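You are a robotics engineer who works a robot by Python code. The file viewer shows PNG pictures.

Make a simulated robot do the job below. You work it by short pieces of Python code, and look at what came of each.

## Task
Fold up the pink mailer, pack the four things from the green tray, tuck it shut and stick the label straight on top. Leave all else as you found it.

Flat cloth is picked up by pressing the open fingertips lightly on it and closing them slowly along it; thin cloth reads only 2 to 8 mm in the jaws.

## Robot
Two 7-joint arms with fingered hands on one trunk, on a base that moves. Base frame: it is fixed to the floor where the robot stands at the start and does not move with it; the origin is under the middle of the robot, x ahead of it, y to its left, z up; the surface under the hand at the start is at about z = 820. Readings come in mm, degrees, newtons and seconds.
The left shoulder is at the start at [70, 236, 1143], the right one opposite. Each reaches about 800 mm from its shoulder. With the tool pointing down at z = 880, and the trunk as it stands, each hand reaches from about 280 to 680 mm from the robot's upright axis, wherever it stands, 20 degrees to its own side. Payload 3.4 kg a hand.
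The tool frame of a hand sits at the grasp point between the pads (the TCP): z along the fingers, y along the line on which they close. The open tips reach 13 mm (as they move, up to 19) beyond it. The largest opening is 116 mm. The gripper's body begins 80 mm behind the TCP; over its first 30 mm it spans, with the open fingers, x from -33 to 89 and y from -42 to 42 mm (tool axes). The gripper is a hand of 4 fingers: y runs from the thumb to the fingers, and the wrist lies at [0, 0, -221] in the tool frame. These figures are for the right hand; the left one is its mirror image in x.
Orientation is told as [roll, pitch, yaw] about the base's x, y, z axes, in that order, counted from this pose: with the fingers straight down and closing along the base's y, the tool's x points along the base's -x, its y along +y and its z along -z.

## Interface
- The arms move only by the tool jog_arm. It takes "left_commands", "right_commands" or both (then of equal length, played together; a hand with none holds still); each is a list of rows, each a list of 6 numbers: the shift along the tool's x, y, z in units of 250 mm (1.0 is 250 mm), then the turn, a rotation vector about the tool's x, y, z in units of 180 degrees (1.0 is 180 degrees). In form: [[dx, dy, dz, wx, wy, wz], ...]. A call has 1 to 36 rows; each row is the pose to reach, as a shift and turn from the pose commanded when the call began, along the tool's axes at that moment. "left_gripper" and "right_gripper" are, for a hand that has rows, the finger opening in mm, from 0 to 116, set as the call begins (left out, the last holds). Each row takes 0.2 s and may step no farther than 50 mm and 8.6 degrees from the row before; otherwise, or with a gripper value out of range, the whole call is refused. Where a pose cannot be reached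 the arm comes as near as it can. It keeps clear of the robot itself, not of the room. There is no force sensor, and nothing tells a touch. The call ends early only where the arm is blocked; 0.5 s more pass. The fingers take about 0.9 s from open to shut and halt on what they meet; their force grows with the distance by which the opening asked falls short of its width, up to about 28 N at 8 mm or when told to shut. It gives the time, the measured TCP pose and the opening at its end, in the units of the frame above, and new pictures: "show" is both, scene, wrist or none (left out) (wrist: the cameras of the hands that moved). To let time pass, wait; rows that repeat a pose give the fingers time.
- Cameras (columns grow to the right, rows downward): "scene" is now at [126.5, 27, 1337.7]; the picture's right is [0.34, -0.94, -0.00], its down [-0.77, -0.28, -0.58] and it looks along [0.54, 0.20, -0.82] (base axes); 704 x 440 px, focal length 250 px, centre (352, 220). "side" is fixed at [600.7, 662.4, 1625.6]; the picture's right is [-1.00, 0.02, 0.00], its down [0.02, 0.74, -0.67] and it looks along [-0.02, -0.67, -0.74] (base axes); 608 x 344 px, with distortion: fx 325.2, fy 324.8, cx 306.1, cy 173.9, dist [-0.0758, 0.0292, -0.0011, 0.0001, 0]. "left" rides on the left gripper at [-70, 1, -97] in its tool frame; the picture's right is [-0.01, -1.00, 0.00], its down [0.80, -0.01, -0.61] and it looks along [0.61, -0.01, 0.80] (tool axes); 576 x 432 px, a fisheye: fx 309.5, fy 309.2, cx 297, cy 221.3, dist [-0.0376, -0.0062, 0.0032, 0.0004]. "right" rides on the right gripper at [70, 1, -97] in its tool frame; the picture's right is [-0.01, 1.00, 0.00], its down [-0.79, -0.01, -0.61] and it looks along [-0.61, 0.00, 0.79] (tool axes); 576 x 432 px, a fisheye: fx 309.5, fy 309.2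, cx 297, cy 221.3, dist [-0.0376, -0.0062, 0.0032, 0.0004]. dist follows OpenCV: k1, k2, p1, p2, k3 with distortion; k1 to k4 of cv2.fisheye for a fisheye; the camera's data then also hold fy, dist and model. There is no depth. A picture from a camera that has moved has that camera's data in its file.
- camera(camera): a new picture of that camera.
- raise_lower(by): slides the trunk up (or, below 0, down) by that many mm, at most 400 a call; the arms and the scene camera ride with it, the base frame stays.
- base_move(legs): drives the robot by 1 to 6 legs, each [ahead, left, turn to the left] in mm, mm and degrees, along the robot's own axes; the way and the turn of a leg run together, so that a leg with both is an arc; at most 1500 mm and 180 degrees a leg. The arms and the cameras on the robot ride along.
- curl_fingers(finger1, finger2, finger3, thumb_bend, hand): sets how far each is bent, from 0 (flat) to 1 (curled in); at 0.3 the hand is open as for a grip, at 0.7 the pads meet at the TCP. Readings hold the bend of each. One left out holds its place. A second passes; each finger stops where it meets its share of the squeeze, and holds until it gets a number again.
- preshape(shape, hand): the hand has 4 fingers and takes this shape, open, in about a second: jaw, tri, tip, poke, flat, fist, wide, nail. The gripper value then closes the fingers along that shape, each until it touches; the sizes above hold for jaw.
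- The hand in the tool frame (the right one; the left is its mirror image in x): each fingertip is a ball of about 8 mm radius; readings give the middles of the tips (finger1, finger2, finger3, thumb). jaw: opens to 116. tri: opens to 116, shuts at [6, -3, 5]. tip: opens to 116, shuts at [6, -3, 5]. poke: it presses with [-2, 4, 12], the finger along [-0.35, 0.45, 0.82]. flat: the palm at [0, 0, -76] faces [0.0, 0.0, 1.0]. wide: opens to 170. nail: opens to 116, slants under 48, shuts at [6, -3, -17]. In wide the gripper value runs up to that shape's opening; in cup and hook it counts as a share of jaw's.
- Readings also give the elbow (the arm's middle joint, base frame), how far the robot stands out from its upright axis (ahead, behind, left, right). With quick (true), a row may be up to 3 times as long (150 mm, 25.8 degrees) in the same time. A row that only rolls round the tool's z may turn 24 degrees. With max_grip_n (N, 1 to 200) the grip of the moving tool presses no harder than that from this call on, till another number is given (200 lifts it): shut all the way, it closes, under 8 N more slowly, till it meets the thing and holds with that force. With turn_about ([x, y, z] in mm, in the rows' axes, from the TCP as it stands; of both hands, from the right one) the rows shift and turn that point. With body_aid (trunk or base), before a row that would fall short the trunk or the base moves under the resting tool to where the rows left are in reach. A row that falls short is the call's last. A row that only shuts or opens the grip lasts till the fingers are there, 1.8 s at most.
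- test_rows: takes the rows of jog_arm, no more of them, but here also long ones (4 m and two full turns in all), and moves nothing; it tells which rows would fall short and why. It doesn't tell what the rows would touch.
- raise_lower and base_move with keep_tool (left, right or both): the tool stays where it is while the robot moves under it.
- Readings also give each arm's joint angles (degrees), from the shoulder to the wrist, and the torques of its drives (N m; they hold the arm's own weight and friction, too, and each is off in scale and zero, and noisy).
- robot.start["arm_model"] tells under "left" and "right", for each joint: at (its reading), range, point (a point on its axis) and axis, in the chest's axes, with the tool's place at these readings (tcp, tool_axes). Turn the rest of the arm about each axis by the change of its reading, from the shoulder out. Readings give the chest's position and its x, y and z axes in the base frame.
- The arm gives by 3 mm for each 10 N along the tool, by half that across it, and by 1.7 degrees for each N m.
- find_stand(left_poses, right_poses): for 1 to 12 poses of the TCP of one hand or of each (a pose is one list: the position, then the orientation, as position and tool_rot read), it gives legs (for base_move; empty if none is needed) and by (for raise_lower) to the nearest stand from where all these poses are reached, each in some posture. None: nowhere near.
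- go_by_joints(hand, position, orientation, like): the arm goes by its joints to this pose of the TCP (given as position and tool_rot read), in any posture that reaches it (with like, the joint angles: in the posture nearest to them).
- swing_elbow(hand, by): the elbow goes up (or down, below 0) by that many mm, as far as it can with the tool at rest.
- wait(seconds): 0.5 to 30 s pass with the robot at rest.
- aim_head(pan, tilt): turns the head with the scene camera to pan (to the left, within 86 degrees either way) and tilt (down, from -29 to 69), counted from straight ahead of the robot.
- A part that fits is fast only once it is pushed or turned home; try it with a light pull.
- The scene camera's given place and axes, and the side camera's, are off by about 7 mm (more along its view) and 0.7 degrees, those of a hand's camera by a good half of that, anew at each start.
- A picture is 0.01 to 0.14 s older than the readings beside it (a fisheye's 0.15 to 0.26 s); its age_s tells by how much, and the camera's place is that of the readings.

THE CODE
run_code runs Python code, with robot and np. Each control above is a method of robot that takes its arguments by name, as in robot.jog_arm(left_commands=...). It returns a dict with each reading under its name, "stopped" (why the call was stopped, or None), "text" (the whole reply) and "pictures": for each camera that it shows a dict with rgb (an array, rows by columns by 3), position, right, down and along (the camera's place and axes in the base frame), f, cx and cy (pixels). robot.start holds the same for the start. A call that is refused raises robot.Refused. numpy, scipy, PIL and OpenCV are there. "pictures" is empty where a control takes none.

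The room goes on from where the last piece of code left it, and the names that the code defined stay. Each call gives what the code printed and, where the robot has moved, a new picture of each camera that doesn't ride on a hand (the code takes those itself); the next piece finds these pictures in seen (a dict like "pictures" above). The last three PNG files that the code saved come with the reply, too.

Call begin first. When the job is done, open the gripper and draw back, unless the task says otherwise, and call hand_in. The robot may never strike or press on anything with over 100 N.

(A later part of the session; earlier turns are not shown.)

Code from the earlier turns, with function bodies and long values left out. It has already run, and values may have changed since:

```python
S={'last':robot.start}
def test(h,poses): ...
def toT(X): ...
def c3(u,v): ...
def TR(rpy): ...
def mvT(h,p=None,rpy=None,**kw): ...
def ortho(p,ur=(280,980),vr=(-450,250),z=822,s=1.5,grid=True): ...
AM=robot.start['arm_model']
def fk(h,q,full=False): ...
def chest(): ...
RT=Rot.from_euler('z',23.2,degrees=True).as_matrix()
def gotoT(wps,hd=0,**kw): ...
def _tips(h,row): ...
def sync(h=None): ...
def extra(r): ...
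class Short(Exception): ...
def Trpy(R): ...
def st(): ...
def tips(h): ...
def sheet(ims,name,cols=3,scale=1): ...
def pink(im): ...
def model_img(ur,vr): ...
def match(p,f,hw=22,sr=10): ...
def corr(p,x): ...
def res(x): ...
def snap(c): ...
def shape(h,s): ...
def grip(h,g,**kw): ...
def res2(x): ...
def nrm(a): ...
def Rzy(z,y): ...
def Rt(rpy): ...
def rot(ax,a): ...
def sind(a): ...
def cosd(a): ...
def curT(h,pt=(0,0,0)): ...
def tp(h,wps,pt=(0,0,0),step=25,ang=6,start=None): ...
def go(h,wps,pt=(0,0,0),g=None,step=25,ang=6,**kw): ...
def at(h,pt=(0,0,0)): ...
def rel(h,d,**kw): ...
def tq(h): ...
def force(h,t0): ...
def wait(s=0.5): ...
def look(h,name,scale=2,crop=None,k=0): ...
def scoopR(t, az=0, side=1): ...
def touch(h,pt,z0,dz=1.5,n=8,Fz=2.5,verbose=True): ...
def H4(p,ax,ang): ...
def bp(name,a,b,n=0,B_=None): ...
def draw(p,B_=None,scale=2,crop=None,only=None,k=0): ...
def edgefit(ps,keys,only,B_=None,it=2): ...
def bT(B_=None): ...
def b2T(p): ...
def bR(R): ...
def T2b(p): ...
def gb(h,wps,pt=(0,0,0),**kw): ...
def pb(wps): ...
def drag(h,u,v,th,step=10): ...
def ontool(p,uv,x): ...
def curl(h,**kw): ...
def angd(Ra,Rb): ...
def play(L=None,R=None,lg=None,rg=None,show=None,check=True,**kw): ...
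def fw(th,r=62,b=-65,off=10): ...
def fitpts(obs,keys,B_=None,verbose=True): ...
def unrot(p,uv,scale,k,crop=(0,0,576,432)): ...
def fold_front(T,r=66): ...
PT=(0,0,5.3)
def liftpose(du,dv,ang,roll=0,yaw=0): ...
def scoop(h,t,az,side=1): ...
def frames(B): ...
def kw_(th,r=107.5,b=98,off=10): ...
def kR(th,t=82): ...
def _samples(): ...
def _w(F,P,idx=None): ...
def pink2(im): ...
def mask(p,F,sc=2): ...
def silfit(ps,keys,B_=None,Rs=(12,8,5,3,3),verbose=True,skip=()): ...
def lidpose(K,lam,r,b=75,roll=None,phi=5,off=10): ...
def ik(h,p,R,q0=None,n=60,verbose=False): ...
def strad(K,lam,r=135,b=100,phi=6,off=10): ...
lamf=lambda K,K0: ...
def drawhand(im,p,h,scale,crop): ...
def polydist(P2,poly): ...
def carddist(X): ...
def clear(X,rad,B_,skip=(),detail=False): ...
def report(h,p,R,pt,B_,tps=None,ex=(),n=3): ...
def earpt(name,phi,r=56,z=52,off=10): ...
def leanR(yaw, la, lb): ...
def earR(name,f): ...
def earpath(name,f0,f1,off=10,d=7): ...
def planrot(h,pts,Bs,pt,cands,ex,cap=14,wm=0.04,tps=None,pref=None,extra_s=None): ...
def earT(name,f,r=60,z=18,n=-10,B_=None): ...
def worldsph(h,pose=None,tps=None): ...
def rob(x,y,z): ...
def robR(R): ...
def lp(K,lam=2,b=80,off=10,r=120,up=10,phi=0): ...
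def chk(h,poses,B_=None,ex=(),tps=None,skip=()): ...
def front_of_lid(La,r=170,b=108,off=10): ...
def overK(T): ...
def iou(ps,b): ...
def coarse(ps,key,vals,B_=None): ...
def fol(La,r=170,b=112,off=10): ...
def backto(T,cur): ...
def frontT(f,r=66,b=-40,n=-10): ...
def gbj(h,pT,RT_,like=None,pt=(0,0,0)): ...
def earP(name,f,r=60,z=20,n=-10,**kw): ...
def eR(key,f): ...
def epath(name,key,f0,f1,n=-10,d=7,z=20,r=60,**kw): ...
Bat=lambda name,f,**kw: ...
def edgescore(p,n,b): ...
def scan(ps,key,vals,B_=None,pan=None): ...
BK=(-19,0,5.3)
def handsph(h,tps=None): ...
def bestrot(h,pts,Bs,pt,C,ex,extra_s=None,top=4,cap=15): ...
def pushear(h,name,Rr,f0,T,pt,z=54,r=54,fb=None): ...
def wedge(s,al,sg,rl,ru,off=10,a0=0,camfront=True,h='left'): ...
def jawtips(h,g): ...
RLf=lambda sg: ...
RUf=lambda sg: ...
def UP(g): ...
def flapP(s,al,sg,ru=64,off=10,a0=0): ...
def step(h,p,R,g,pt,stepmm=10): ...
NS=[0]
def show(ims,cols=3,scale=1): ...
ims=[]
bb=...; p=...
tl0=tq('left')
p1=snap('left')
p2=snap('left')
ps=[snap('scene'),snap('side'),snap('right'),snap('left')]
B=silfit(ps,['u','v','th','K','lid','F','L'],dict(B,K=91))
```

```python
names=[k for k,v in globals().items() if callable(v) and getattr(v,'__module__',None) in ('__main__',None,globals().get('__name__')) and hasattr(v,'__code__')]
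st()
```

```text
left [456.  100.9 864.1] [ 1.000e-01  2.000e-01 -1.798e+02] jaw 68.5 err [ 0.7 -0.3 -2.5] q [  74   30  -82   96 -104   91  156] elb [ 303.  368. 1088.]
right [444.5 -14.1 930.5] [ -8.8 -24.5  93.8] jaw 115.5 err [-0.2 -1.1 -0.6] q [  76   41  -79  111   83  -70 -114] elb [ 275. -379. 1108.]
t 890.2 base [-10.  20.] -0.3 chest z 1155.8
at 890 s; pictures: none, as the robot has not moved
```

```python
print({k:v for k,v in S['last'].items() if 'stands' in k or 'out' in k})
w=pb([((-50,-60,160),leanR(90,-15,-25)),((-130,-200,170),leanR(30,-10,-10)),((-150,-260,170),leanR(0,0,0))])
P=tp('right',w,PT);print(chk('right',P))
play(R=P)
r=gotoT([(-100,10)],keep_tool='left');st()
ps=[snap('scene'),snap('side')]
b=silfit(ps,['u','v','th','K','F','lid','KR','FR'])
show([draw(p,b,2) for p in ps],1)
```

```text
{"right joints allow a turn about the tool's z of": [290.0, -50.0], 'stands out': [535.0, 263.0, 413.0, 461.0]}
(10.6, 0, 21, 'F', 't0')
left [456.1 101.3 864.9] [ 0.000e+00 -1.000e-01  1.799e+02] jaw 68.5 err [ 0.6 -0.6 -0.9] q [  77   19  -81   68 -103   90  138] elb [ 230.  308. 1098.]
right [ 219.4 -282.1  997.2] [0.  0.1 0.7] jaw 114.9 err [0.4 0.3 0.3] q [  83   87  -67  138  101 -100  -39] elb [  11. -496. 1160.]
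t 898.2 base [-102.   10.] 0.3 chest z 1153.9
u=456.5(0.3) v=-13.3(0.3) th=0.3(0.1) K=90.2(0.8) F=86.8(0.6) lid=-5.4(1.2) KR=-1.7(1.2) FR=0.2(1.4) n [319, 274]
at 898 s; pictures: scene, side, v004.png
```

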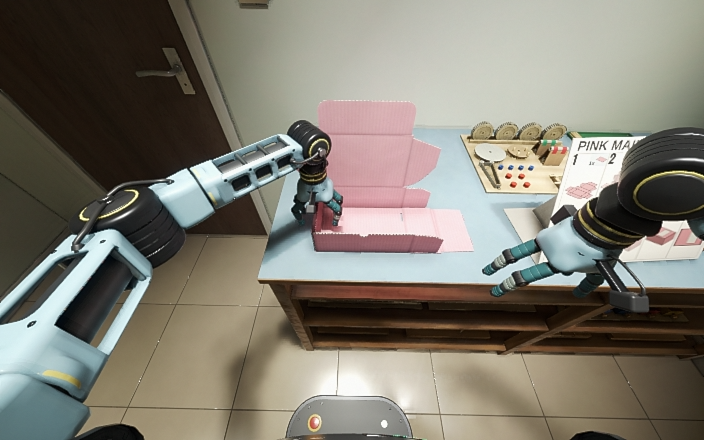

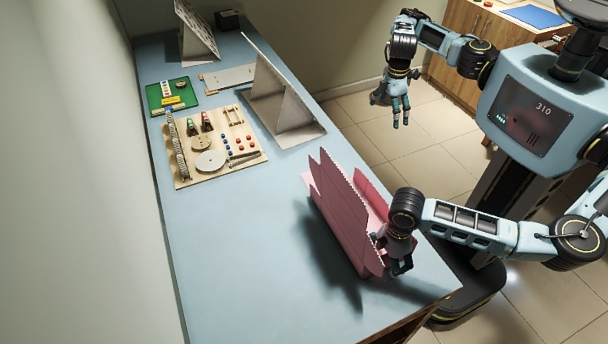

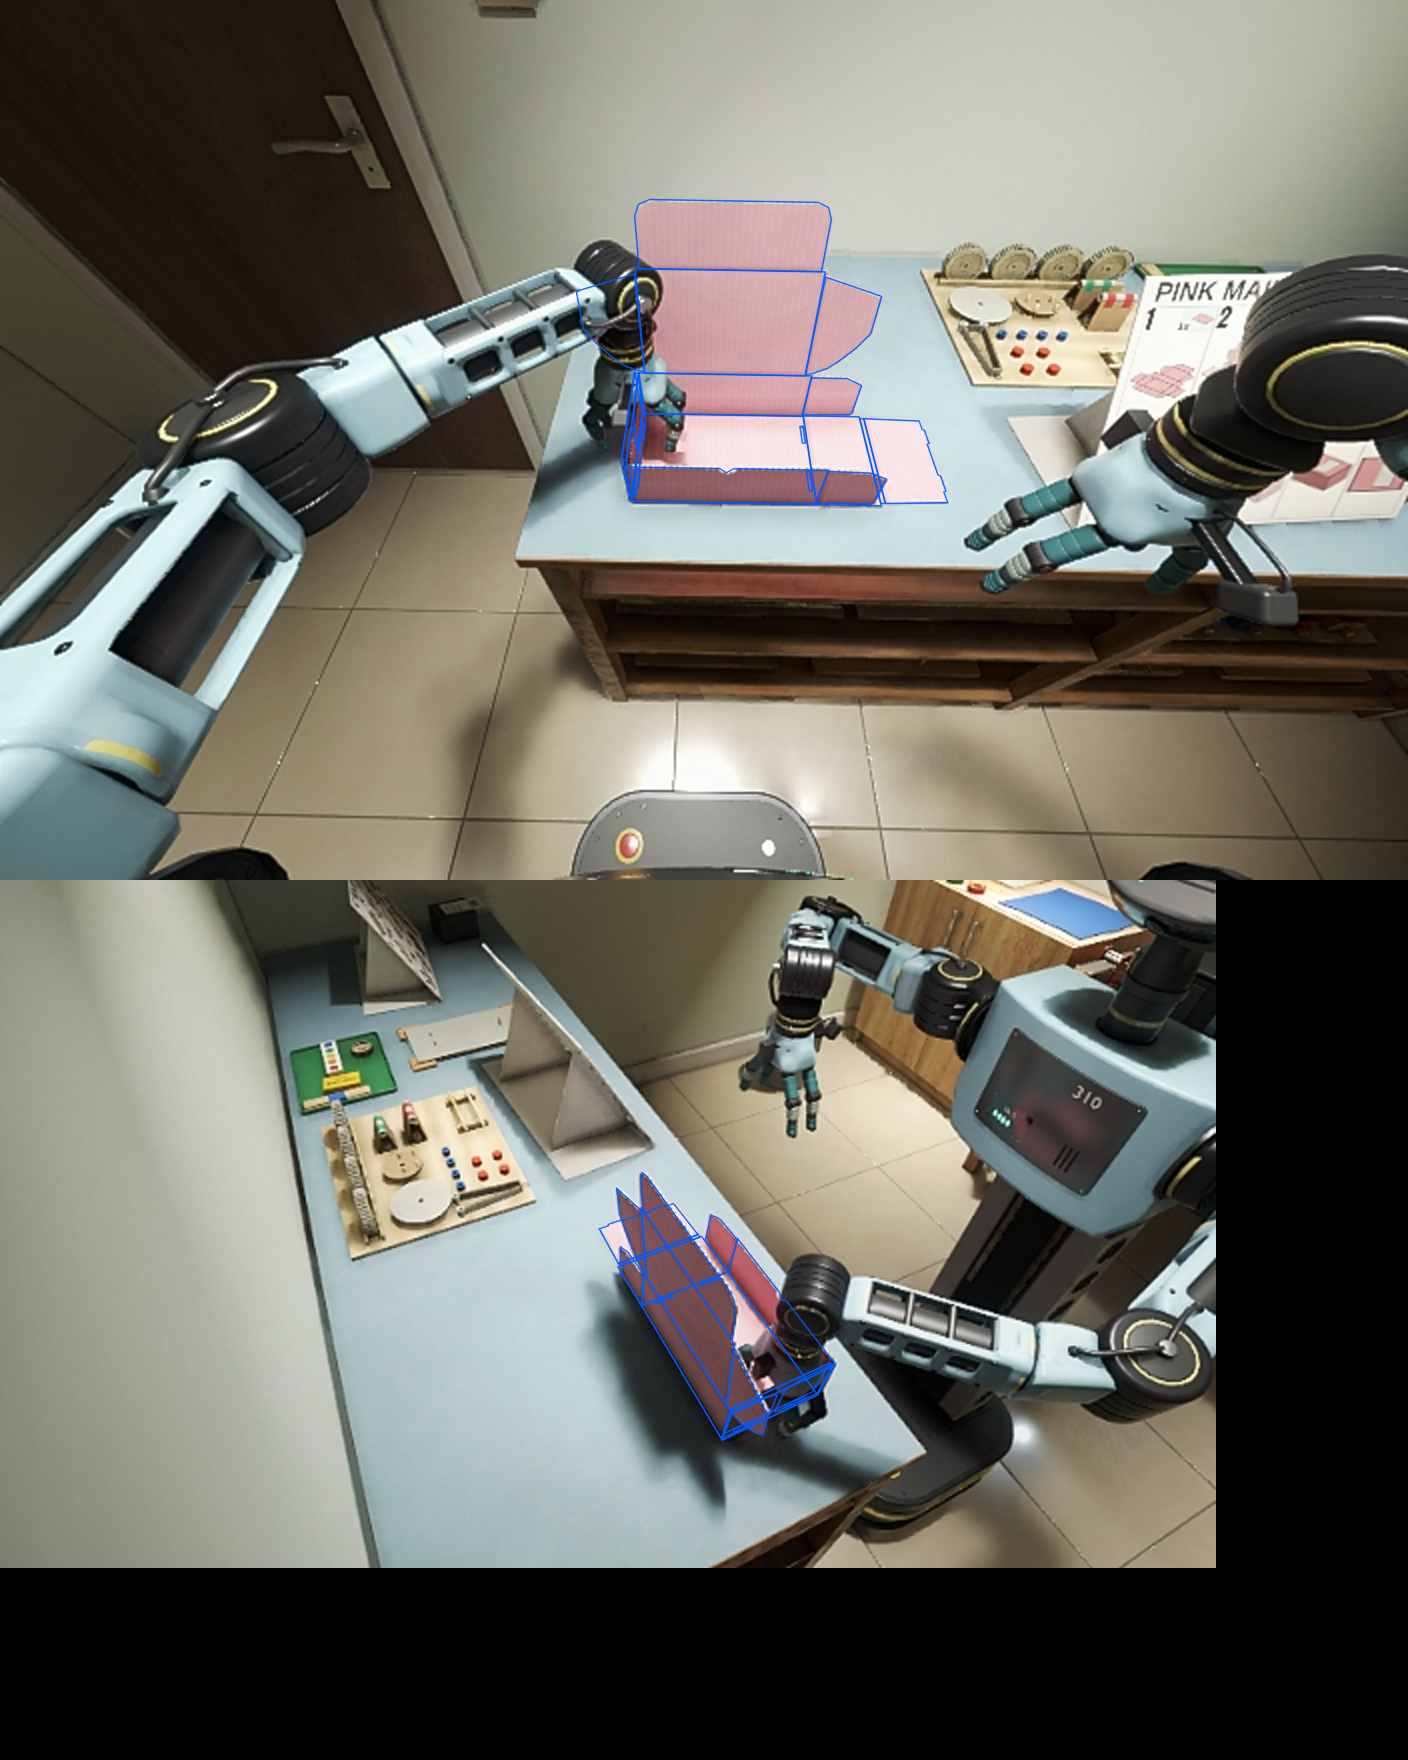

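```python
B.update(b); B0=dict(B)
def ikT(h,p,R,pt=(0,0,0),q0=None): return ik(h,RT@(np.array(p)-R@np.array(pt,float)),RT@R,q0)
print(AM['right']['range'])
for (u,v,th) in [(440,70,-35),(445,60,-40),(425,70,-30)]:
    B.update(u=u,v=v,th=th);print(u,v,th,'tip',b2T((0,-289,0)).round(),b2T((19,-274,0)).round(),b2T((-19,-274,0)).round(),'corner',b2T((-76,-119,0)).round(),b2T((-76,119,0)).round())
    print(' scoop',ikT('right',b2T((0,-274,-33)),bR(leanR(0,0,-75)),PT), ikT('right',flapP(-1,45,0,66),bR(leanR(0,0,-84)),PT))
    print(report('right',b2T((0,-274,-33)),bR(leanR(0,0,-75)),np.array(PT),B,tps=jawtips('right',6)))
    for sg in (32,90,135,180):
        p,R,g,b_=wedge(-1,90,sg,RLf(sg),RUf(sg));print('  ',sg,T2b(p).round(),(bT()[:3,:3].T@R).round(2).T.tolist(),round(g))
    print(' hold',ikT('left',b2T((55,48,9)),bR(leanR(180,5.5,0)),(19,0,5.3)))
B.update(B0)
for sg in (32,90,135,180):
    p,R,g,b_=wedge(1,90,sg,RLf(sg),RUf(sg));print('L  ',sg,T2b(p).round(),(bT()[:3,:3].T@R).round(2).T.tolist(),round(g))
print(leanR(0,0,-75).round(2).T, leanR(180,0,75).round(2).T)
```

```text
[[-66.0, 170.0], [-23.0, 147.0], [-147.0, 147.0], [2.0, 144.0], [-164.0, 164.0], [-115.0, 115.0], [-172.0, 172.0]]
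440 70 -35 tip [ 274. -167.  821.] [ 298. -165.  821.] [ 267. -144.  821.] corner [309.  16. 821.] [446. 211. 821.]
 scoop (array([  46.,   75., -106.,  111.,   51.,   32.,   -3.]), 0.0) (array([ 54.,  85., -99., 129.,  54.,  25.,   1.]), 0.0)
table/t1:-8 R2/d0:-8 R1/t0:57
   32 [   0. -110.   99.] [[-1.0, -0.0, -0.0], [-0.0, 0.35, 0.94], [0.0, 0.94, -0.35]] 94
   90 [  0. -91.  67.] [[-1.0, -0.0, -0.0], [-0.0, 0.78, 0.62], [-0.0, 0.62, -0.78]] 81
   135 [  0. -97.  41.] [[-1.0, 0.0, 0.0], [0.0, 0.96, 0.27], [0.0, 0.27, -0.96]] 51
   180 [   0. -116.   27.] [[-1.0, -0.0, 0.0], [-0.0, 1.0, -0.08], [0.0, -0.08, -1.0]] 10
 hold (array([  79.,   -9.,  -82.,   15., -103.,   87.,   79.]), 0.4)
445 60 -40 tip [ 259. -161.  821.] [ 283. -162.  821.] [ 254. -138.  821.] corner [310.  18. 821.] [463. 200. 821.]
 scoop (array([  36.,   76., -100.,  116.,   64.,   32.,  -18.]), 0.0) (array([ 48.,  86., -97., 134.,  72.,  26., -19.]), 0.0)
R2/d0:-8 table/t1:3 R1/t0:57
   32 [  -0. -110.   99.] [[-1.0, 0.0, 0.0], [0.0, 0.35, 0.94], [0.0, 0.94, -0.35]] 94
   90 [  0. -91.  67.] [[-1.0, 0.0, 0.0], [0.0, 0.78, 0.62], [-0.0, 0.62, -0.78]] 81
   135 [ -0. -97.  41.] [[-1.0, 0.0, 0.0], [0.0, 0.96, 0.27], [0.0, 0.27, -0.96]] 51
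   180 [  -0. -116.   27.] [[-1.0, 0.0, -0.0], [0.0, 1.0, -0.08], [0.0, -0.08, -1.0]] 10
 hold (array([  79.,  -12.,  -83.,   12., -102.,   85.,   74.]), 6.9)
425 70 -30 tip [ 280. -180.  821.] [ 304. -177.  821.] [ 272. -158.  821.] corner [300.   5. 821.] [419. 211. 821.]
 scoop (array([  55.,   75., -114.,  106.,   39.,   35.,   10.]), 0.0) (array([-26.,  31.,   8., 124., 108., -50., -75.]), 0.0)
table/d1:-8 R2/d1:-8 R1/t0:57
   32 [   0. -110.   99.] [[-1.0, -0.0, -0.0], [-0.0, 0.35, 0.94], [-0.0, 0.94, -0.35]] 94
   90 [ -0. -91.  67.] [[-1.0, -0.0, -0.0], [-0.0, 0.78, 0.62], [-0.0, 0.62, -0.78]] 81
   135 [ -0. -97.  41.] [[-1.0, -0.0, -0.0], [-0.0, 0.96, 0.27], [-0.0, 0.27, -0.96]] 51
   180 [  -0. -116.   27.] [[-1.0, -0.0, 0.0], [-0.0, 1.0, -0.08], [-0.0, -0.08, -1.0]] 10
 hold (array([  77.,    3.,  -83.,   39., -102.,   89.,   95.]), 0.0)
L   32 [ -0. 110.  99.] [[1.0, 0.0, -0.0], [0.0, -0.35, 0.94], [-0.0, -0.94, -0.35]] 94
L   90 [-0. 91. 67.] [[1.0, 0.0, -0.0], [0.0, -0.78, 0.62], [0.0, -0.62, -0.78]] 81
L   135 [-0. 97. 41.] [[1.0, -0.0, 0.0], [-0.0, -0.96, 0.27], [0.0, -0.27, -0.96]] 51
L   180 [  0. 116.  27.] [[1.0, 0.0, 0.0], [0.0, -1.0, -0.08], [0.0, 0.08, -1.0]] 10
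[[-1.    0.    0.  ]
 [ 0.    0.26  0.97]
 [ 0.    0.97 -0.26]] [[ 1.   -0.    0.  ]
 [-0.   -0.26  0.97]
 [ 0.   -0.97 -0.26]]
at 898 s; pictures: none, as the robot has not moved
```

```python
gb('left',[((0,116,45),leanR(180,0,0))],PT)
grip('left',0,max_grip_n=20);print(S['last']['left_gripper_width'],T2b(at('left',PT)).round(1))
rel('left',(0,0,-0.5))
drag('left',452,30,-12);drag('left',440,55,-40)
grip('left',60)
ps=[snap('scene'),snap('side')]
b=silfit(ps,['u','v','th','K','F','lid','KR','FR']);st()
show([draw(ps[0],b,3,(230,60,560,330)),draw(ps[1],b,3,(200,90,500,340))],2)
```

```text
8.2 [  0.  115.3  45.2]
u=440.9(0.4) v=54.8(0.3) th=-39.6(0.1) K=88.6(0.6) F=87.5(0.5) lid=-2.0(0.9) KR=-1.3(1.5) FR=0.6(1.1) n [364, 306]
left [515.4 144.5 871.5] [ -0.3   0.  140. ] jaw 59.3 err [0.8 0.6 0.4] q [  81   12  -82   44 -101   87   81] elb [ 239.  274. 1111.]
right [ 219.7 -281.9  997.1] [0.  0.1 0.7] jaw 114.9 err [0.7 0.4 0.2] q [  83   87  -67  138  101 -100  -39] elb [  11. -496. 1160.]
t 908.8 base [-102.   10.] 0.3 chest z 1153.9
at 909 s; pictures: scene, side, v005.png
```

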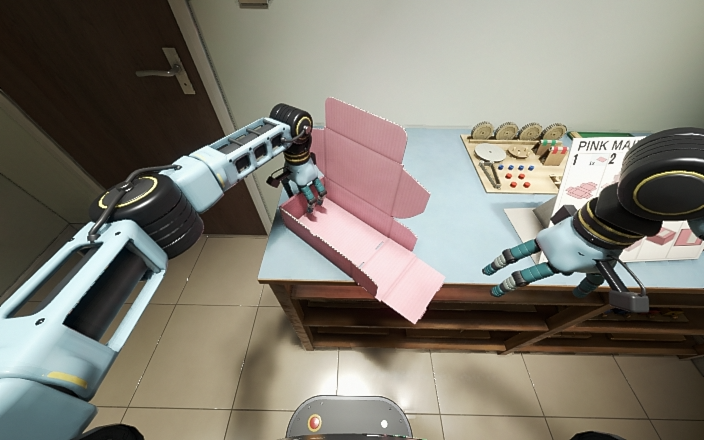

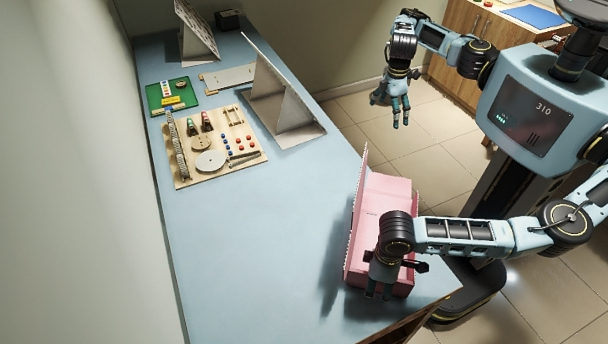

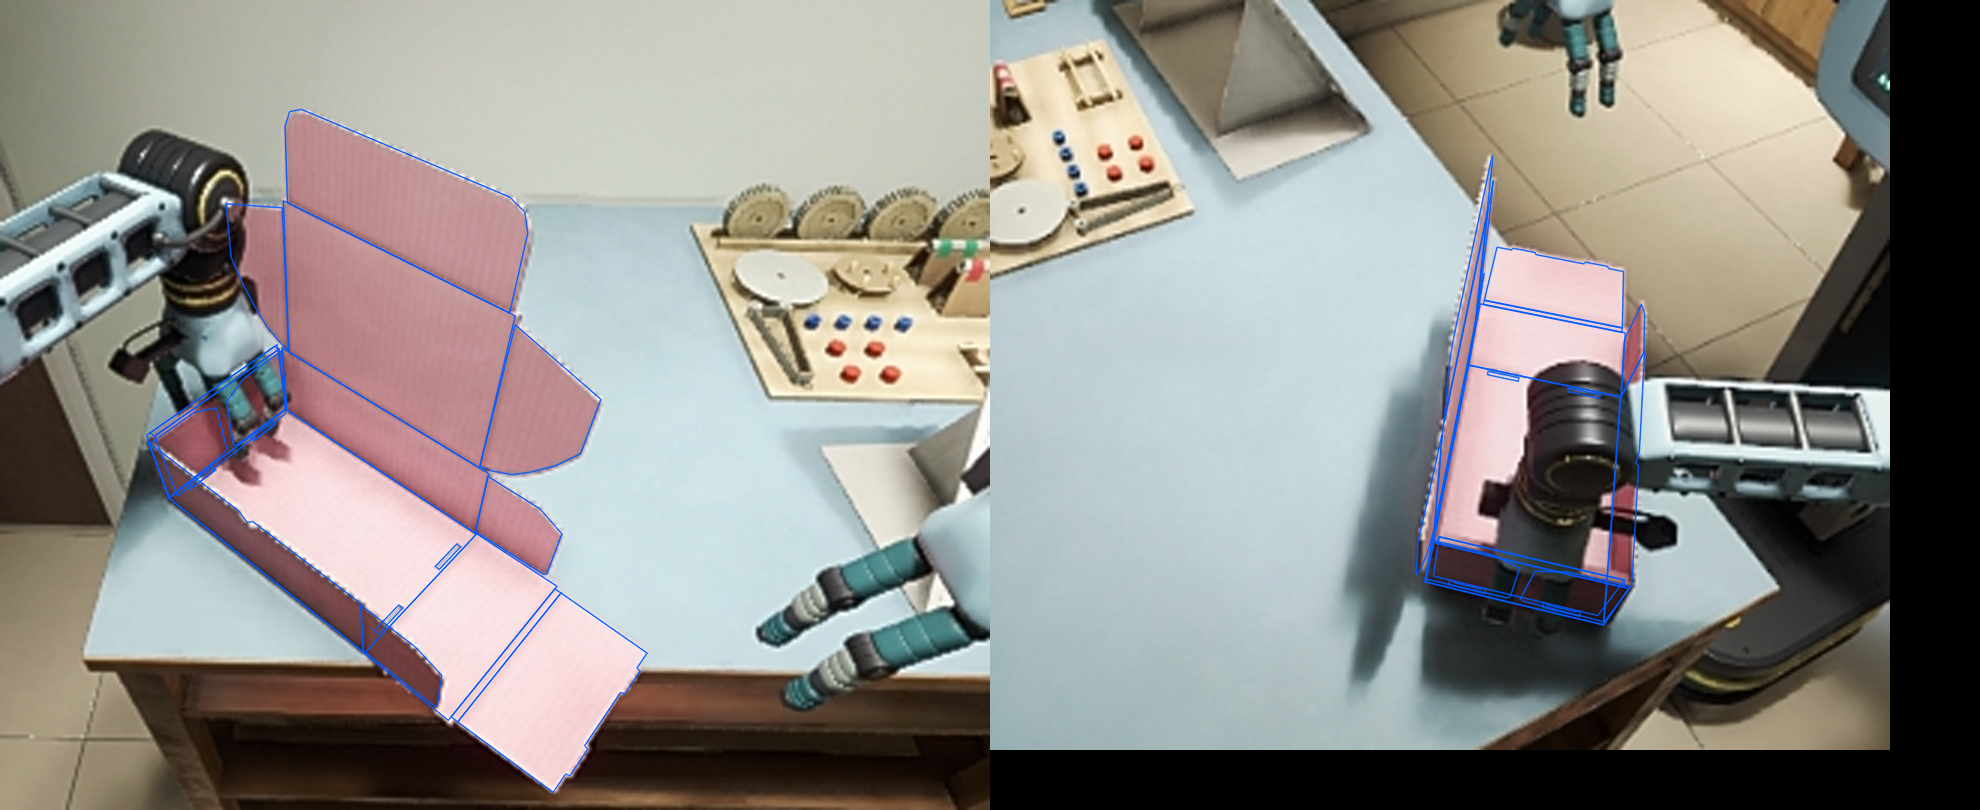

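```python
B.update(b)
gb('left',[((0,116,110),None)],PT)
gotoT([(-62,20)],keep_tool='left')
BKL=(19,0,5.3)
tps=jawtips('left',106)
P=tp('left',pb([((40,30,110),leanR(180,2,0)),((55,30,30),leanR(180,5.5,0))]),BKL)
print(chk('left',P,tps=tps,skip=('base',)), report('left',b2T((55,30,9)),bR(leanR(180,5.5,0)),np.array(BKL),B,tps,n=5))
print(test('left',P)[:300])
# pusher plan
shape('right','poke');curl('right',thumb_bend=0.4);print(S['last']['right_fingertips'])
THR=np.array(S['last']['right_fingertips'][3]);st()
```

```text
(-22.5, 7, 8, 'T', 'wrist') T/wrist:-24 lid/wrist:-23 base/t1:-1 table/t1:2 K/p1:3
every row is in reach
left fingertips at the last pose, as now bent (base frame): [[398.0, 211.0, 857.0], [435.0, 202.0, 852.0], [456.0, 274.0, 852.0], [420.0, 284.0, 857.0]]
[[18.8, 11.3, -21.0], [-19.6, 13.0, -20.2], [-19.2, -13.9, -20.9], [17.9, -49.4, 5.1]]
left [512.9 144.7 937.3] [ -0.2   0.  140.1] jaw 59.4 err [-0.5 -0.   0.4] q [ 85  22 -80  67 -98  96  94] elb [ 273.  333. 1134.]
right [ 256.9 -273.9  997.8] [0.  0.1 0.6] fingers 50.8 err [-0.6  0.7  0.9] q [  83   87  -67  138  101 -100  -39] elb [  48. -490. 1158.]
t 915.0 base [-61.  22.] -0.1 chest z 1152.9
at 915 s; pictures: scene, side
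```

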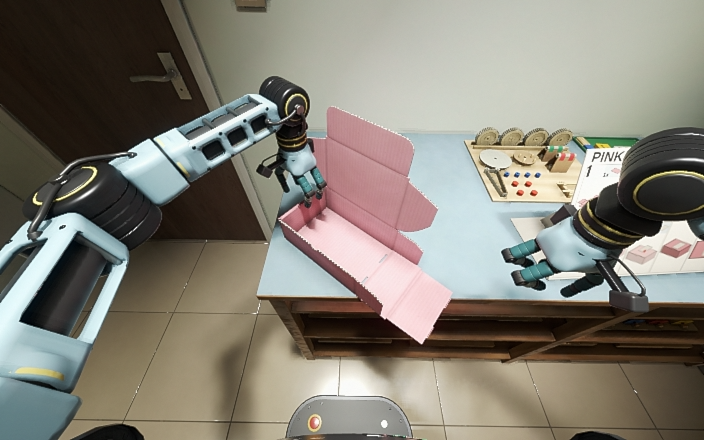

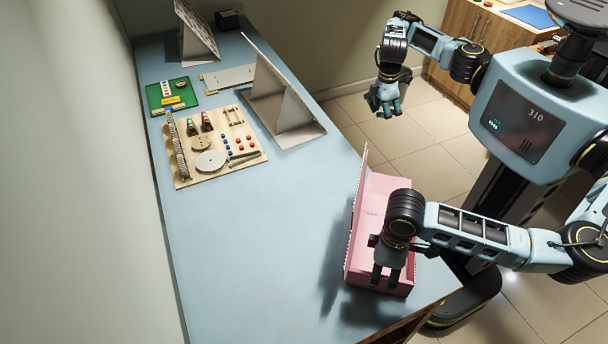

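```python
gb('left',[((10,30,115),leanR(180,0,0))],PT,g=106)
gb('left',[((25,30,40),leanR(180,0,0)),((36,30,16),leanR(180,0.7,0))],PT,step=15)
t0L=touch('left',PT,834,dz=1.5,n=10,Fz=16)
LS=worldsph('left')
fs=np.linspace(-12,137,18)
pts=[earP('KR',f,54,54) for f in fs];Bs=[Bat('KR',f) for f in fs]
C=[(y,la,lb) for y in range(-90,91,15) for la in range(-40,31,10) for lb in range(-70,1,10)]
print(bestrot('right',pts,Bs,THR,C,('t3',),LS,top=8))
for lo,hi in((0,7),(5,18)):print(bestrot('right',pts[lo:hi],Bs[lo:hi],THR,C,('t3',),LS,top=5))
```

```text
left 832.5 [487.9  54.5 833.9] [-0.  -0.1 -0. ]
left 831.0 [487.8  54.6 833.6] [ 0.  -0.1  0. ]
left 829.5 [487.6  53.6 831.1] [ 0.4 -0.4 -0.2]
left 828.0 [487.3  54.8 830.3] [ 0.1 -0.1  2. ]
left 826.5 [487.3  54.7 829.9] [-0.1  0.2  4.3]
left 825.0 [487.8  53.9 829.2] [ 0.  -0.3  5.4]
left 823.5 [487.8  55.  829.4] [-0.3 -1.3  9.1]
left 822.0 [487.8  54.9 829.1] [ 0.2 -1.3 12.4]
left 820.5 [487.3  52.4 829. ] [-2.  -0.5 20. ]
[((90, 10, -50), 4), ((90, 10, -60), 5), ((90, 20, -60), 5), ((90, 0, -50), 2), ((75, 0, -60), 4), ((90, 0, -40), -1), ((75, -10, -50), 1), ((75, 0, -50), 1)]
[((-90, 30, -10), 5), ((-45, 30, -20), 5), ((-60, 30, -20), 5), ((-90, 30, -20), 5), ((-75, 30, -20), 5)]
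[((60, -10, -40), 6), ((45, -10, -40), 5), ((60, 0, -50), 7), ((90, 0, -30), 3), ((90, 0, -40), 5)]
at 924 s; pictures: scene, side
```

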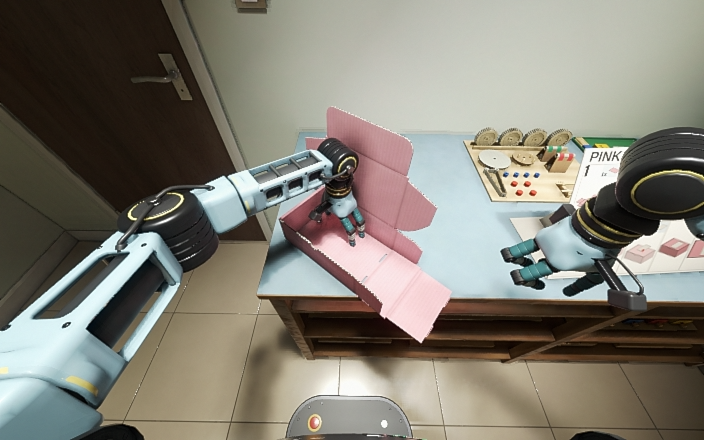

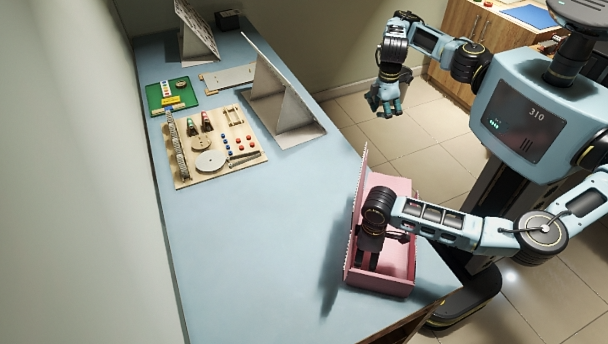

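```python
C=[(y,la,lb) for y in range(60,136,15) for la in range(-10,31,5) for lb in range(-75,-29,5)]
bb=bestrot('right',pts,Bs,THR,C,('t3',),LS,top=6);print(bb)
for c in [bb[0][0],(90,10,-55),(60,-10,-40)]:
    Rr=bR(leanR(*c));print(c)
    for f in (-12,20,55,90,115,137):
        p=earP('KR',f,54,54);print('  ',f,report('right',p,Rr,THR,Bat('KR',f),ex=('t3',),n=4),ikT('right',p,Rr,THR))
```

```text
[((105, 10, -45), 4), ((90, 0, -45), 3), ((90, 5, -50), 4), ((90, 10, -50), 4), ((135, 10, -40), 2), ((90, 10, -55), 5)]
(105, 10, -45)
   -12 WR/d2:6 KR/d3:15 K/t2:45 lid/t2:52 (array([  60.,   73.,  -80.,  127.,   78.,  -35., -100.]), 0.0)
   20 WR/p2:5 KR/d3:7 R/d3:54 K/d3:54 (array([ 60.,  73., -83., 133.,  69., -35., -90.]), 0.0)
   55 KR/d3:10 WR/p2:21 FR/d0:33 K/d3:50 (array([ 59.,  68., -83., 135.,  58., -38., -79.]), 0.0)
   90 KR/d3:10 FR/d0:13 WR/p2:35 F/d1:35 (array([ 59.,  60., -82., 133.,  53., -42., -73.]), 0.0)
   115 FR/p0:6 KR/d3:7 F/d1:27 WR/p3:32 (array([ 60.,  55., -82., 129.,  54., -43., -72.]), 0.0)
   137 KR/d3:4 FR/p0:11 WR/p3:22 F/p0:23 (array([ 62.,  52., -82., 124.,  56., -43., -74.]), 0.0)
(90, 10, -55)
   -12 WR/d2:8 KR/d3:15 K/t2:46 lid/t2:50 (array([ 57.,  76., -82., 128.,  77., -21., -87.]), 0.0)
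   20 KR/d3:8 WR/d2:16 R/d3:52 R1/d3:54 (array([ 56.,  76., -83., 133.,  62., -22., -73.]), 0.0)
   55 KR/d3:12 WR/p2:18 FR/d0:35 K/d3:52 (array([ 51.,  72., -79., 136.,  48., -26., -59.]), 0.0)
   90 KR/d3:12 FR/d0:16 WR/p2:26 F/d0:43 (array([ 50.,  63., -77., 134.,  42., -32., -54.]), 0.0)
   115 KR/d3:9 FR/d0:16 WR/p2:24 F/d0:26 (array([ 51.,  58., -76., 130.,  42., -34., -54.]), 0.0)
   137 KR/d3:5 WR/p2:15 lid/p2:15 FR/p0:19 (array([ 52.,  54., -76., 126.,  45., -35., -57.]), 0.0)
(60, -10, -40)
   -12 WR/t2:-7 KR/d3:11 K/t2:26 lid/t1:28 (array([ 61.,  62., -78., 130.,  48., -53., -39.]), 0.0)
   20 KR/d3:4 WR/d2:5 K/t2:40 lid/t2:43 (array([ 59.,  61., -79., 135.,  43., -56., -34.]), 0.0)
   55 KR/d3:9 WR/p2:17 FR/p0:29 F/p0:40 (array([ 59.,  55., -80., 136.,  39., -62., -28.]), 0.0)
   90 KR/d3:10 F/d0:19 FR/d0:21 WR/p2:31 (array([ 61.,  47., -81., 132.,  37., -65., -26.]), 0.0)
   115 KR/d3:9 F/d0:19 FR/d0:25 WR/p2:29 (array([ 62.,  42., -81., 127.,  38., -65., -26.]), 0.0)
   137 KR/d3:7 lid/p2:20 WR/p2:21 F/d0:23 (array([ 64.,  39., -81., 122.,  40., -64., -27.]), 0.0)
at 924 s; pictures: none, as the robot has not moved
```

```python
Rr=bR(leanR(90,10,-55));p0=earP('KR',-12,54,54)
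pa=p0+bT()[:3,:3]@np.array([5,-75,20])
P=tp('right',[(pa+(-20,-20,60),Rr),(pa,Rr),(p0,Rr)],THR,step=20)
print(chk('right',P))
play(R=P);st()
ps=[snap('scene'),snap('side'),snap('right')]
b=silfit(ps[:2],['u','v','th','K','F','lid'])
show([draw(ps[0],b,3,(250,80,560,340)),draw(ps[2],b,1.7)],2)
```

```text
(7.6, 19, 20, 'WR', 'd2')
Traceback (most recent call last):
  File "code116", line 5, in <module>
    play(R=P);st()
    ~~~~^^^^^
  File "code35", line 18, in play
    if 'every row is in reach' not in t: raise Short('chunk %d/%d: '%(i,n)+' | '.join(l for l in t['text'].split('\n') if 'fingertips at' not in l))
                                         ^^^^^^^^^^^^^^^^^^^^^^^^^^^^^^^^^^^^^^^^^^^^^^^^^^^^^^^^^^^^^^^^^^^^^^^^^^^^^^^^^^^^^^^^^^^^^^^^^^^^^^^^^^^
Short: chunk 0/20: right hand would fall short: row 5, 6, 7, 8, 9, 10, 11, 12 (row 5: joint 4 at its end (1 is at the shoulder); short by 8.0 mm and 6.0 degrees; another posture of the arm reaches the last pose; with body_aid the robot looks for a place from which the rows are in reach)
at 924 s; pictures: scene, side
```

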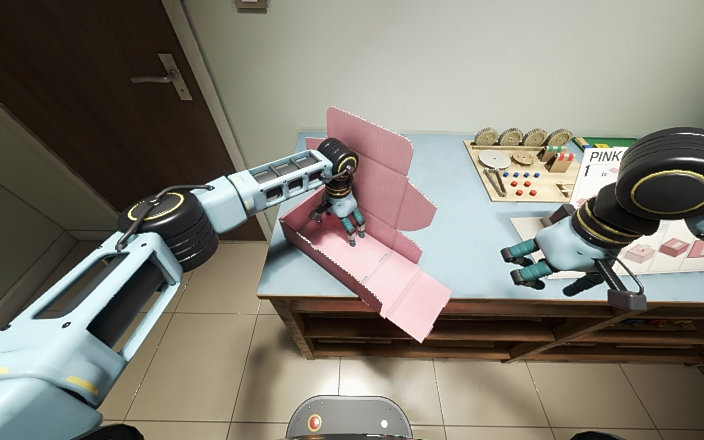

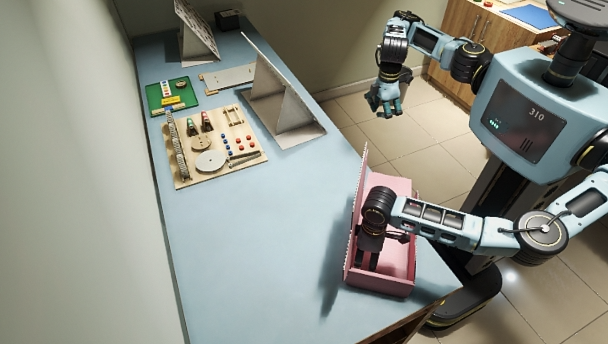

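```python
print(p0,T2b(p0),curT('right',THR)[0])
P=tp('right',[((400,-290,990),bR(leanR(60,10,-20))),(b2T((140,-235,85)),Rr),(b2T((115,-200,55)),Rr),(p0,Rr)],THR,step=20)
print(chk('right',P))
play(R=P);st()
ps=[snap('scene'),snap('side'),snap('right')]
b=silfit(ps[:2],['u','v','th','K','F','lid'])
show([draw(ps[0],b,3,(250,80,560,340)),draw(ps[2],b,1.7)],2)
```

```text
[ 409.98010803 -137.81998026  874.78193301] [  98.79458733 -168.24085353   53.48193301] [ 239.99834021 -324.22786729  991.89330737]
(7.6, 21, 22, 'WR', 'd2')
left [487.8  52.7 834.1] [  0.   -0.4 140.2] jaw 104.8 err [-0.  -2.3  8.3] q [  76    9  -85   60 -103   86  101] elb [ 276.  271. 1090.]
right [ 379.1 -103.3  899.9] [ 17.1 -53.8  36.7] fingers 53.6 err [ 0.4  0.8 -0.8] q [ 60  76 -84 129  77 -21 -86] elb [  88. -476. 1108.]
t 929.2 base [-61.  22.] -0.1 chest z 1151.5
u=440.5(0.4) v=54.5(0.3) th=-39.6(0.1) K=89.0(0.7) F=87.7(0.5) lid=-2.5(1.0) n [367, 320]
at 929 s; pictures: scene, side, v006.png
```

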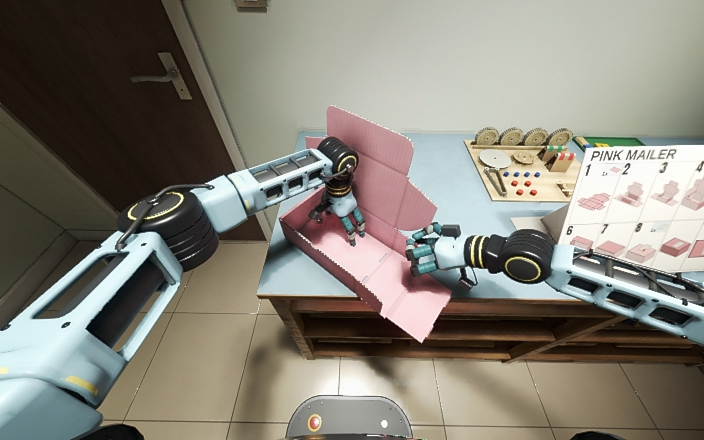

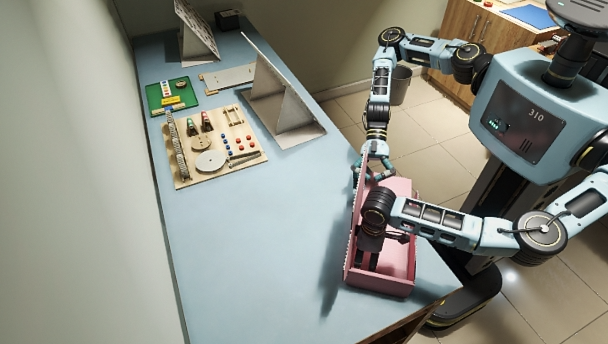

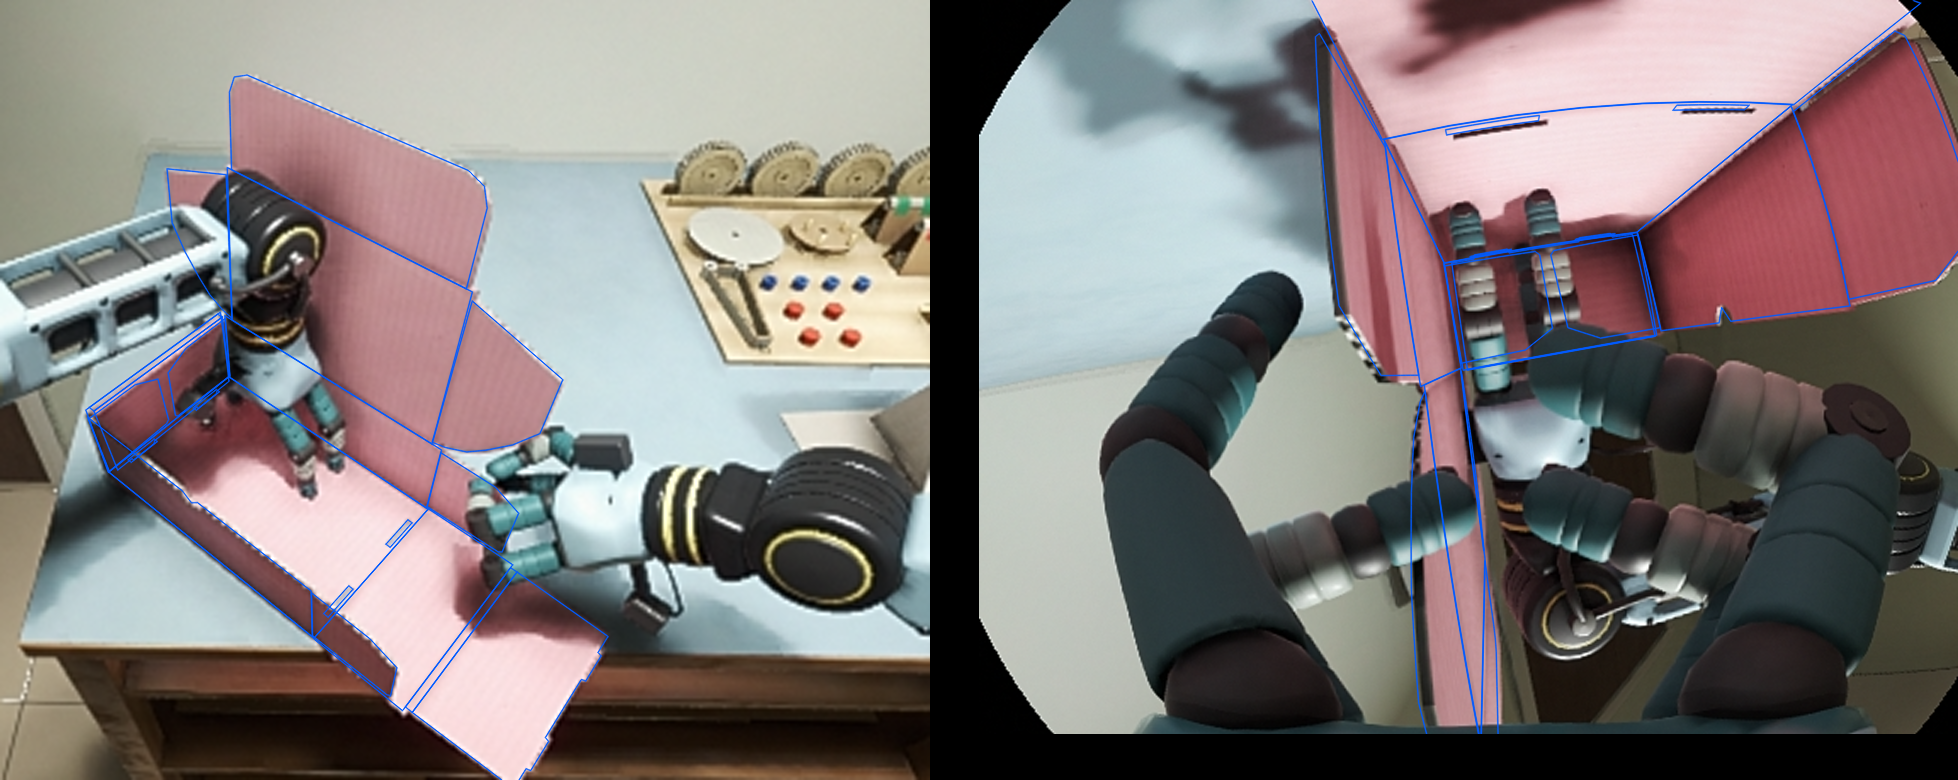

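```python
t0R=tq('right')
go('right',[(earP('KR',f,54,54),Rr) for f in np.linspace(-12,70,13)],THR,step=12)
print(force('right',t0R),S['last']['right_fingertips'][3])
ps=[snap('scene'),snap('side'),snap('right')]
b=silfit(ps[:2],['u','v','th','K','F','lid'],dict(B,KR=68),skip=('KR',));b=scan([ps[0],ps[2]],'KR',np.arange(40,90,1.),b)
show([draw(ps[0],b,3,(250,80,560,340)),draw(ps[2],b,1.7)],2)
```

```text
[ 0.7 -2.   1.7] [16.6, -45.2, 4.6]
u=441.2(0.3) v=54.9(0.3) th=-39.9(0.1) K=90.8(0.3) F=87.5(0.5) lid=-1.0(0.4) n [383, 624]
KR 73.0 score 1.53 vs median 1.24
at 933 s; pictures: scene, side, v007.png
```

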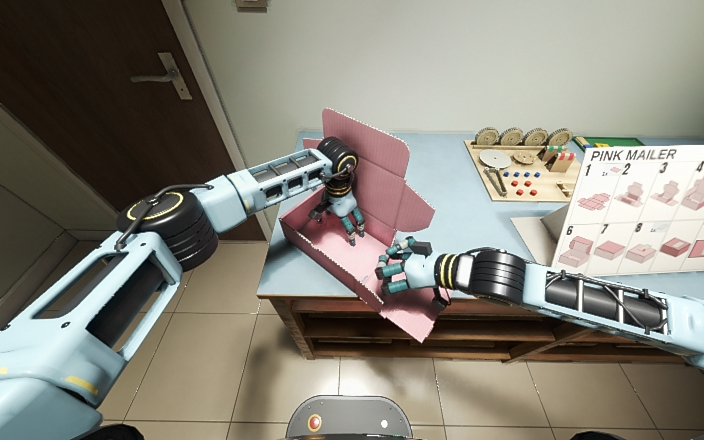

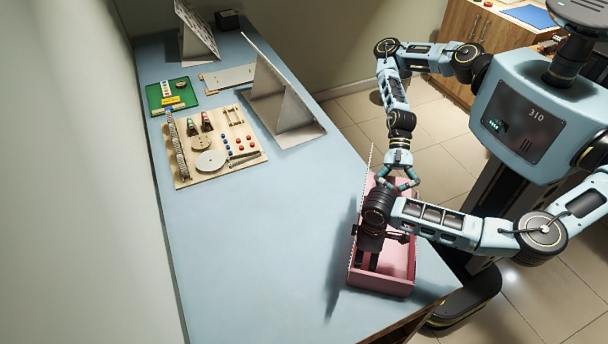

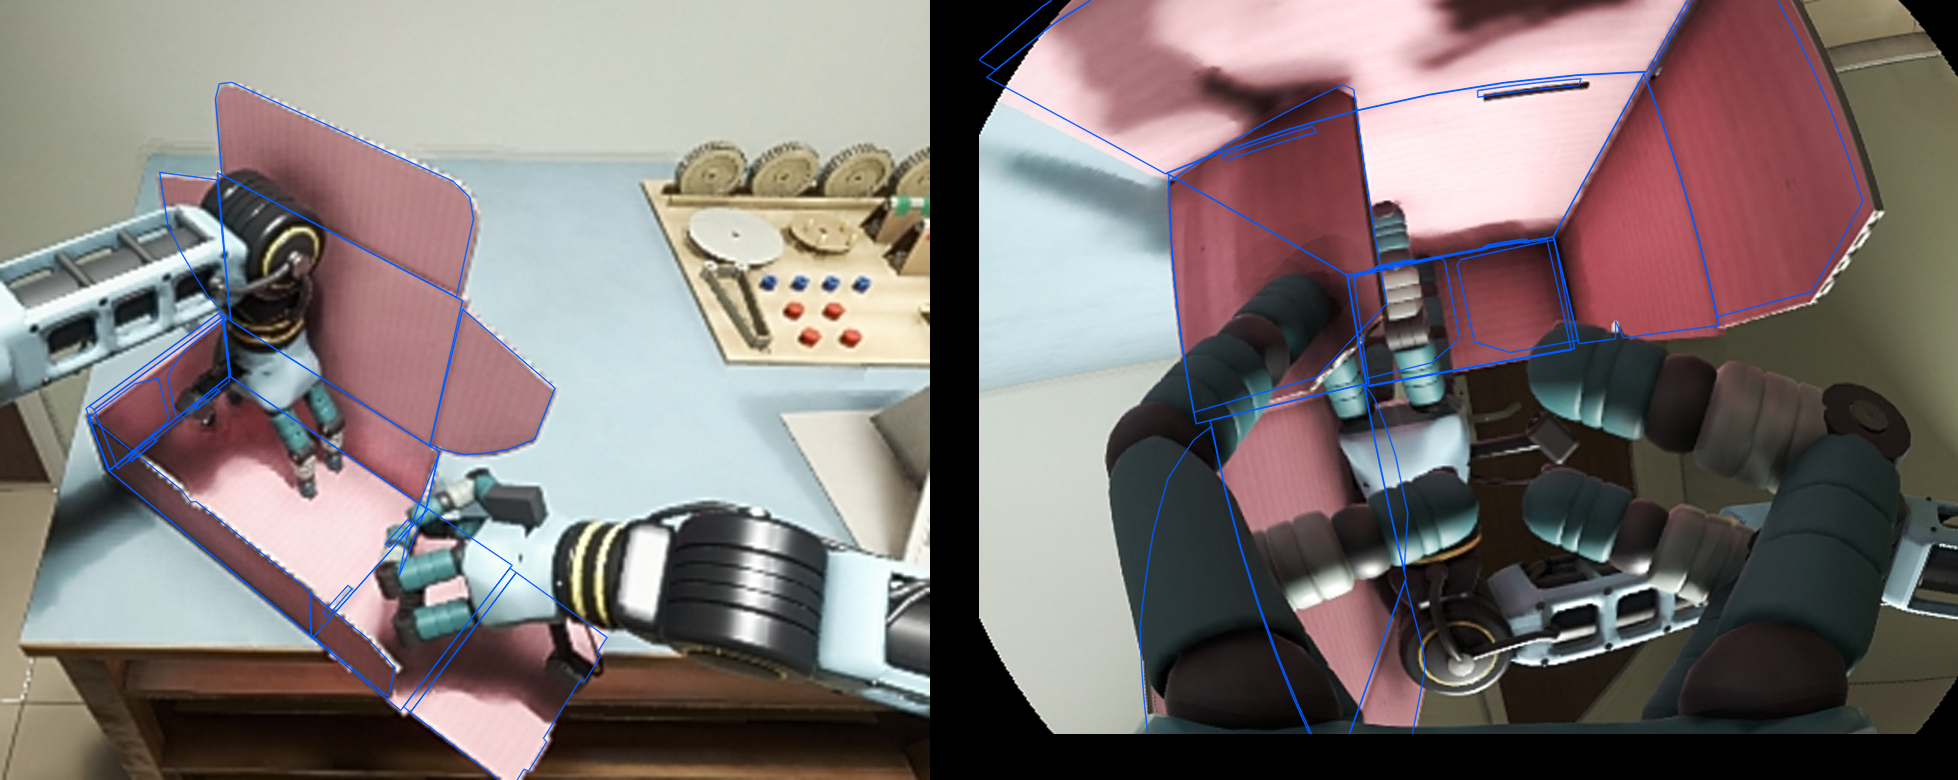

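```python
B.update(u=b['u'],v=b['v'],th=b['th'],K=89.5)
TH=np.array(S['last']['right_fingertips'][3])
go('right',[(earP('KR',f,54,54),Rr) for f in np.linspace(76,135,10)],TH,step=12)
print(force('right',t0R),S['last']['right_fingertips'][3],T2b(tips('right')[3]))
p1=snap('right');b1=scan([p1,snap('scene')],'KR',np.arange(110,150,1.))
go('right',[(earP('KR',f,54,54,-11),Rr) for f in np.linspace(135,68,9)],TH,step=14)
ps=[snap('scene'),snap('side'),snap('right')]
b=silfit(ps[:2],['u','v','th','K','F','lid'],dict(B,KR=88),skip=('KR',));b=scan([ps[0],ps[2]],'KR',np.arange(60,115,1.),b)
show([draw(ps[0],b,2.8,(250,80,560,340)),draw(ps[2],b,1.7),draw(p1,b1,1.7)],3,.8)
```

```text
[-2.5 -3.7 -1.6] [17.0, -44.0, 5.7] [ 29.60059727 -86.16191853  53.49003574]
KR 127.0 score 1.10 vs median 1.04
u=441.1(0.3) v=54.5(0.3) th=-40.0(0.1) K=90.7(0.3) F=87.3(0.5) lid=-0.7(0.5) n [368, 622]
KR 95.0 score 1.18 vs median 0.97
at 939 s; pictures: scene, side
```

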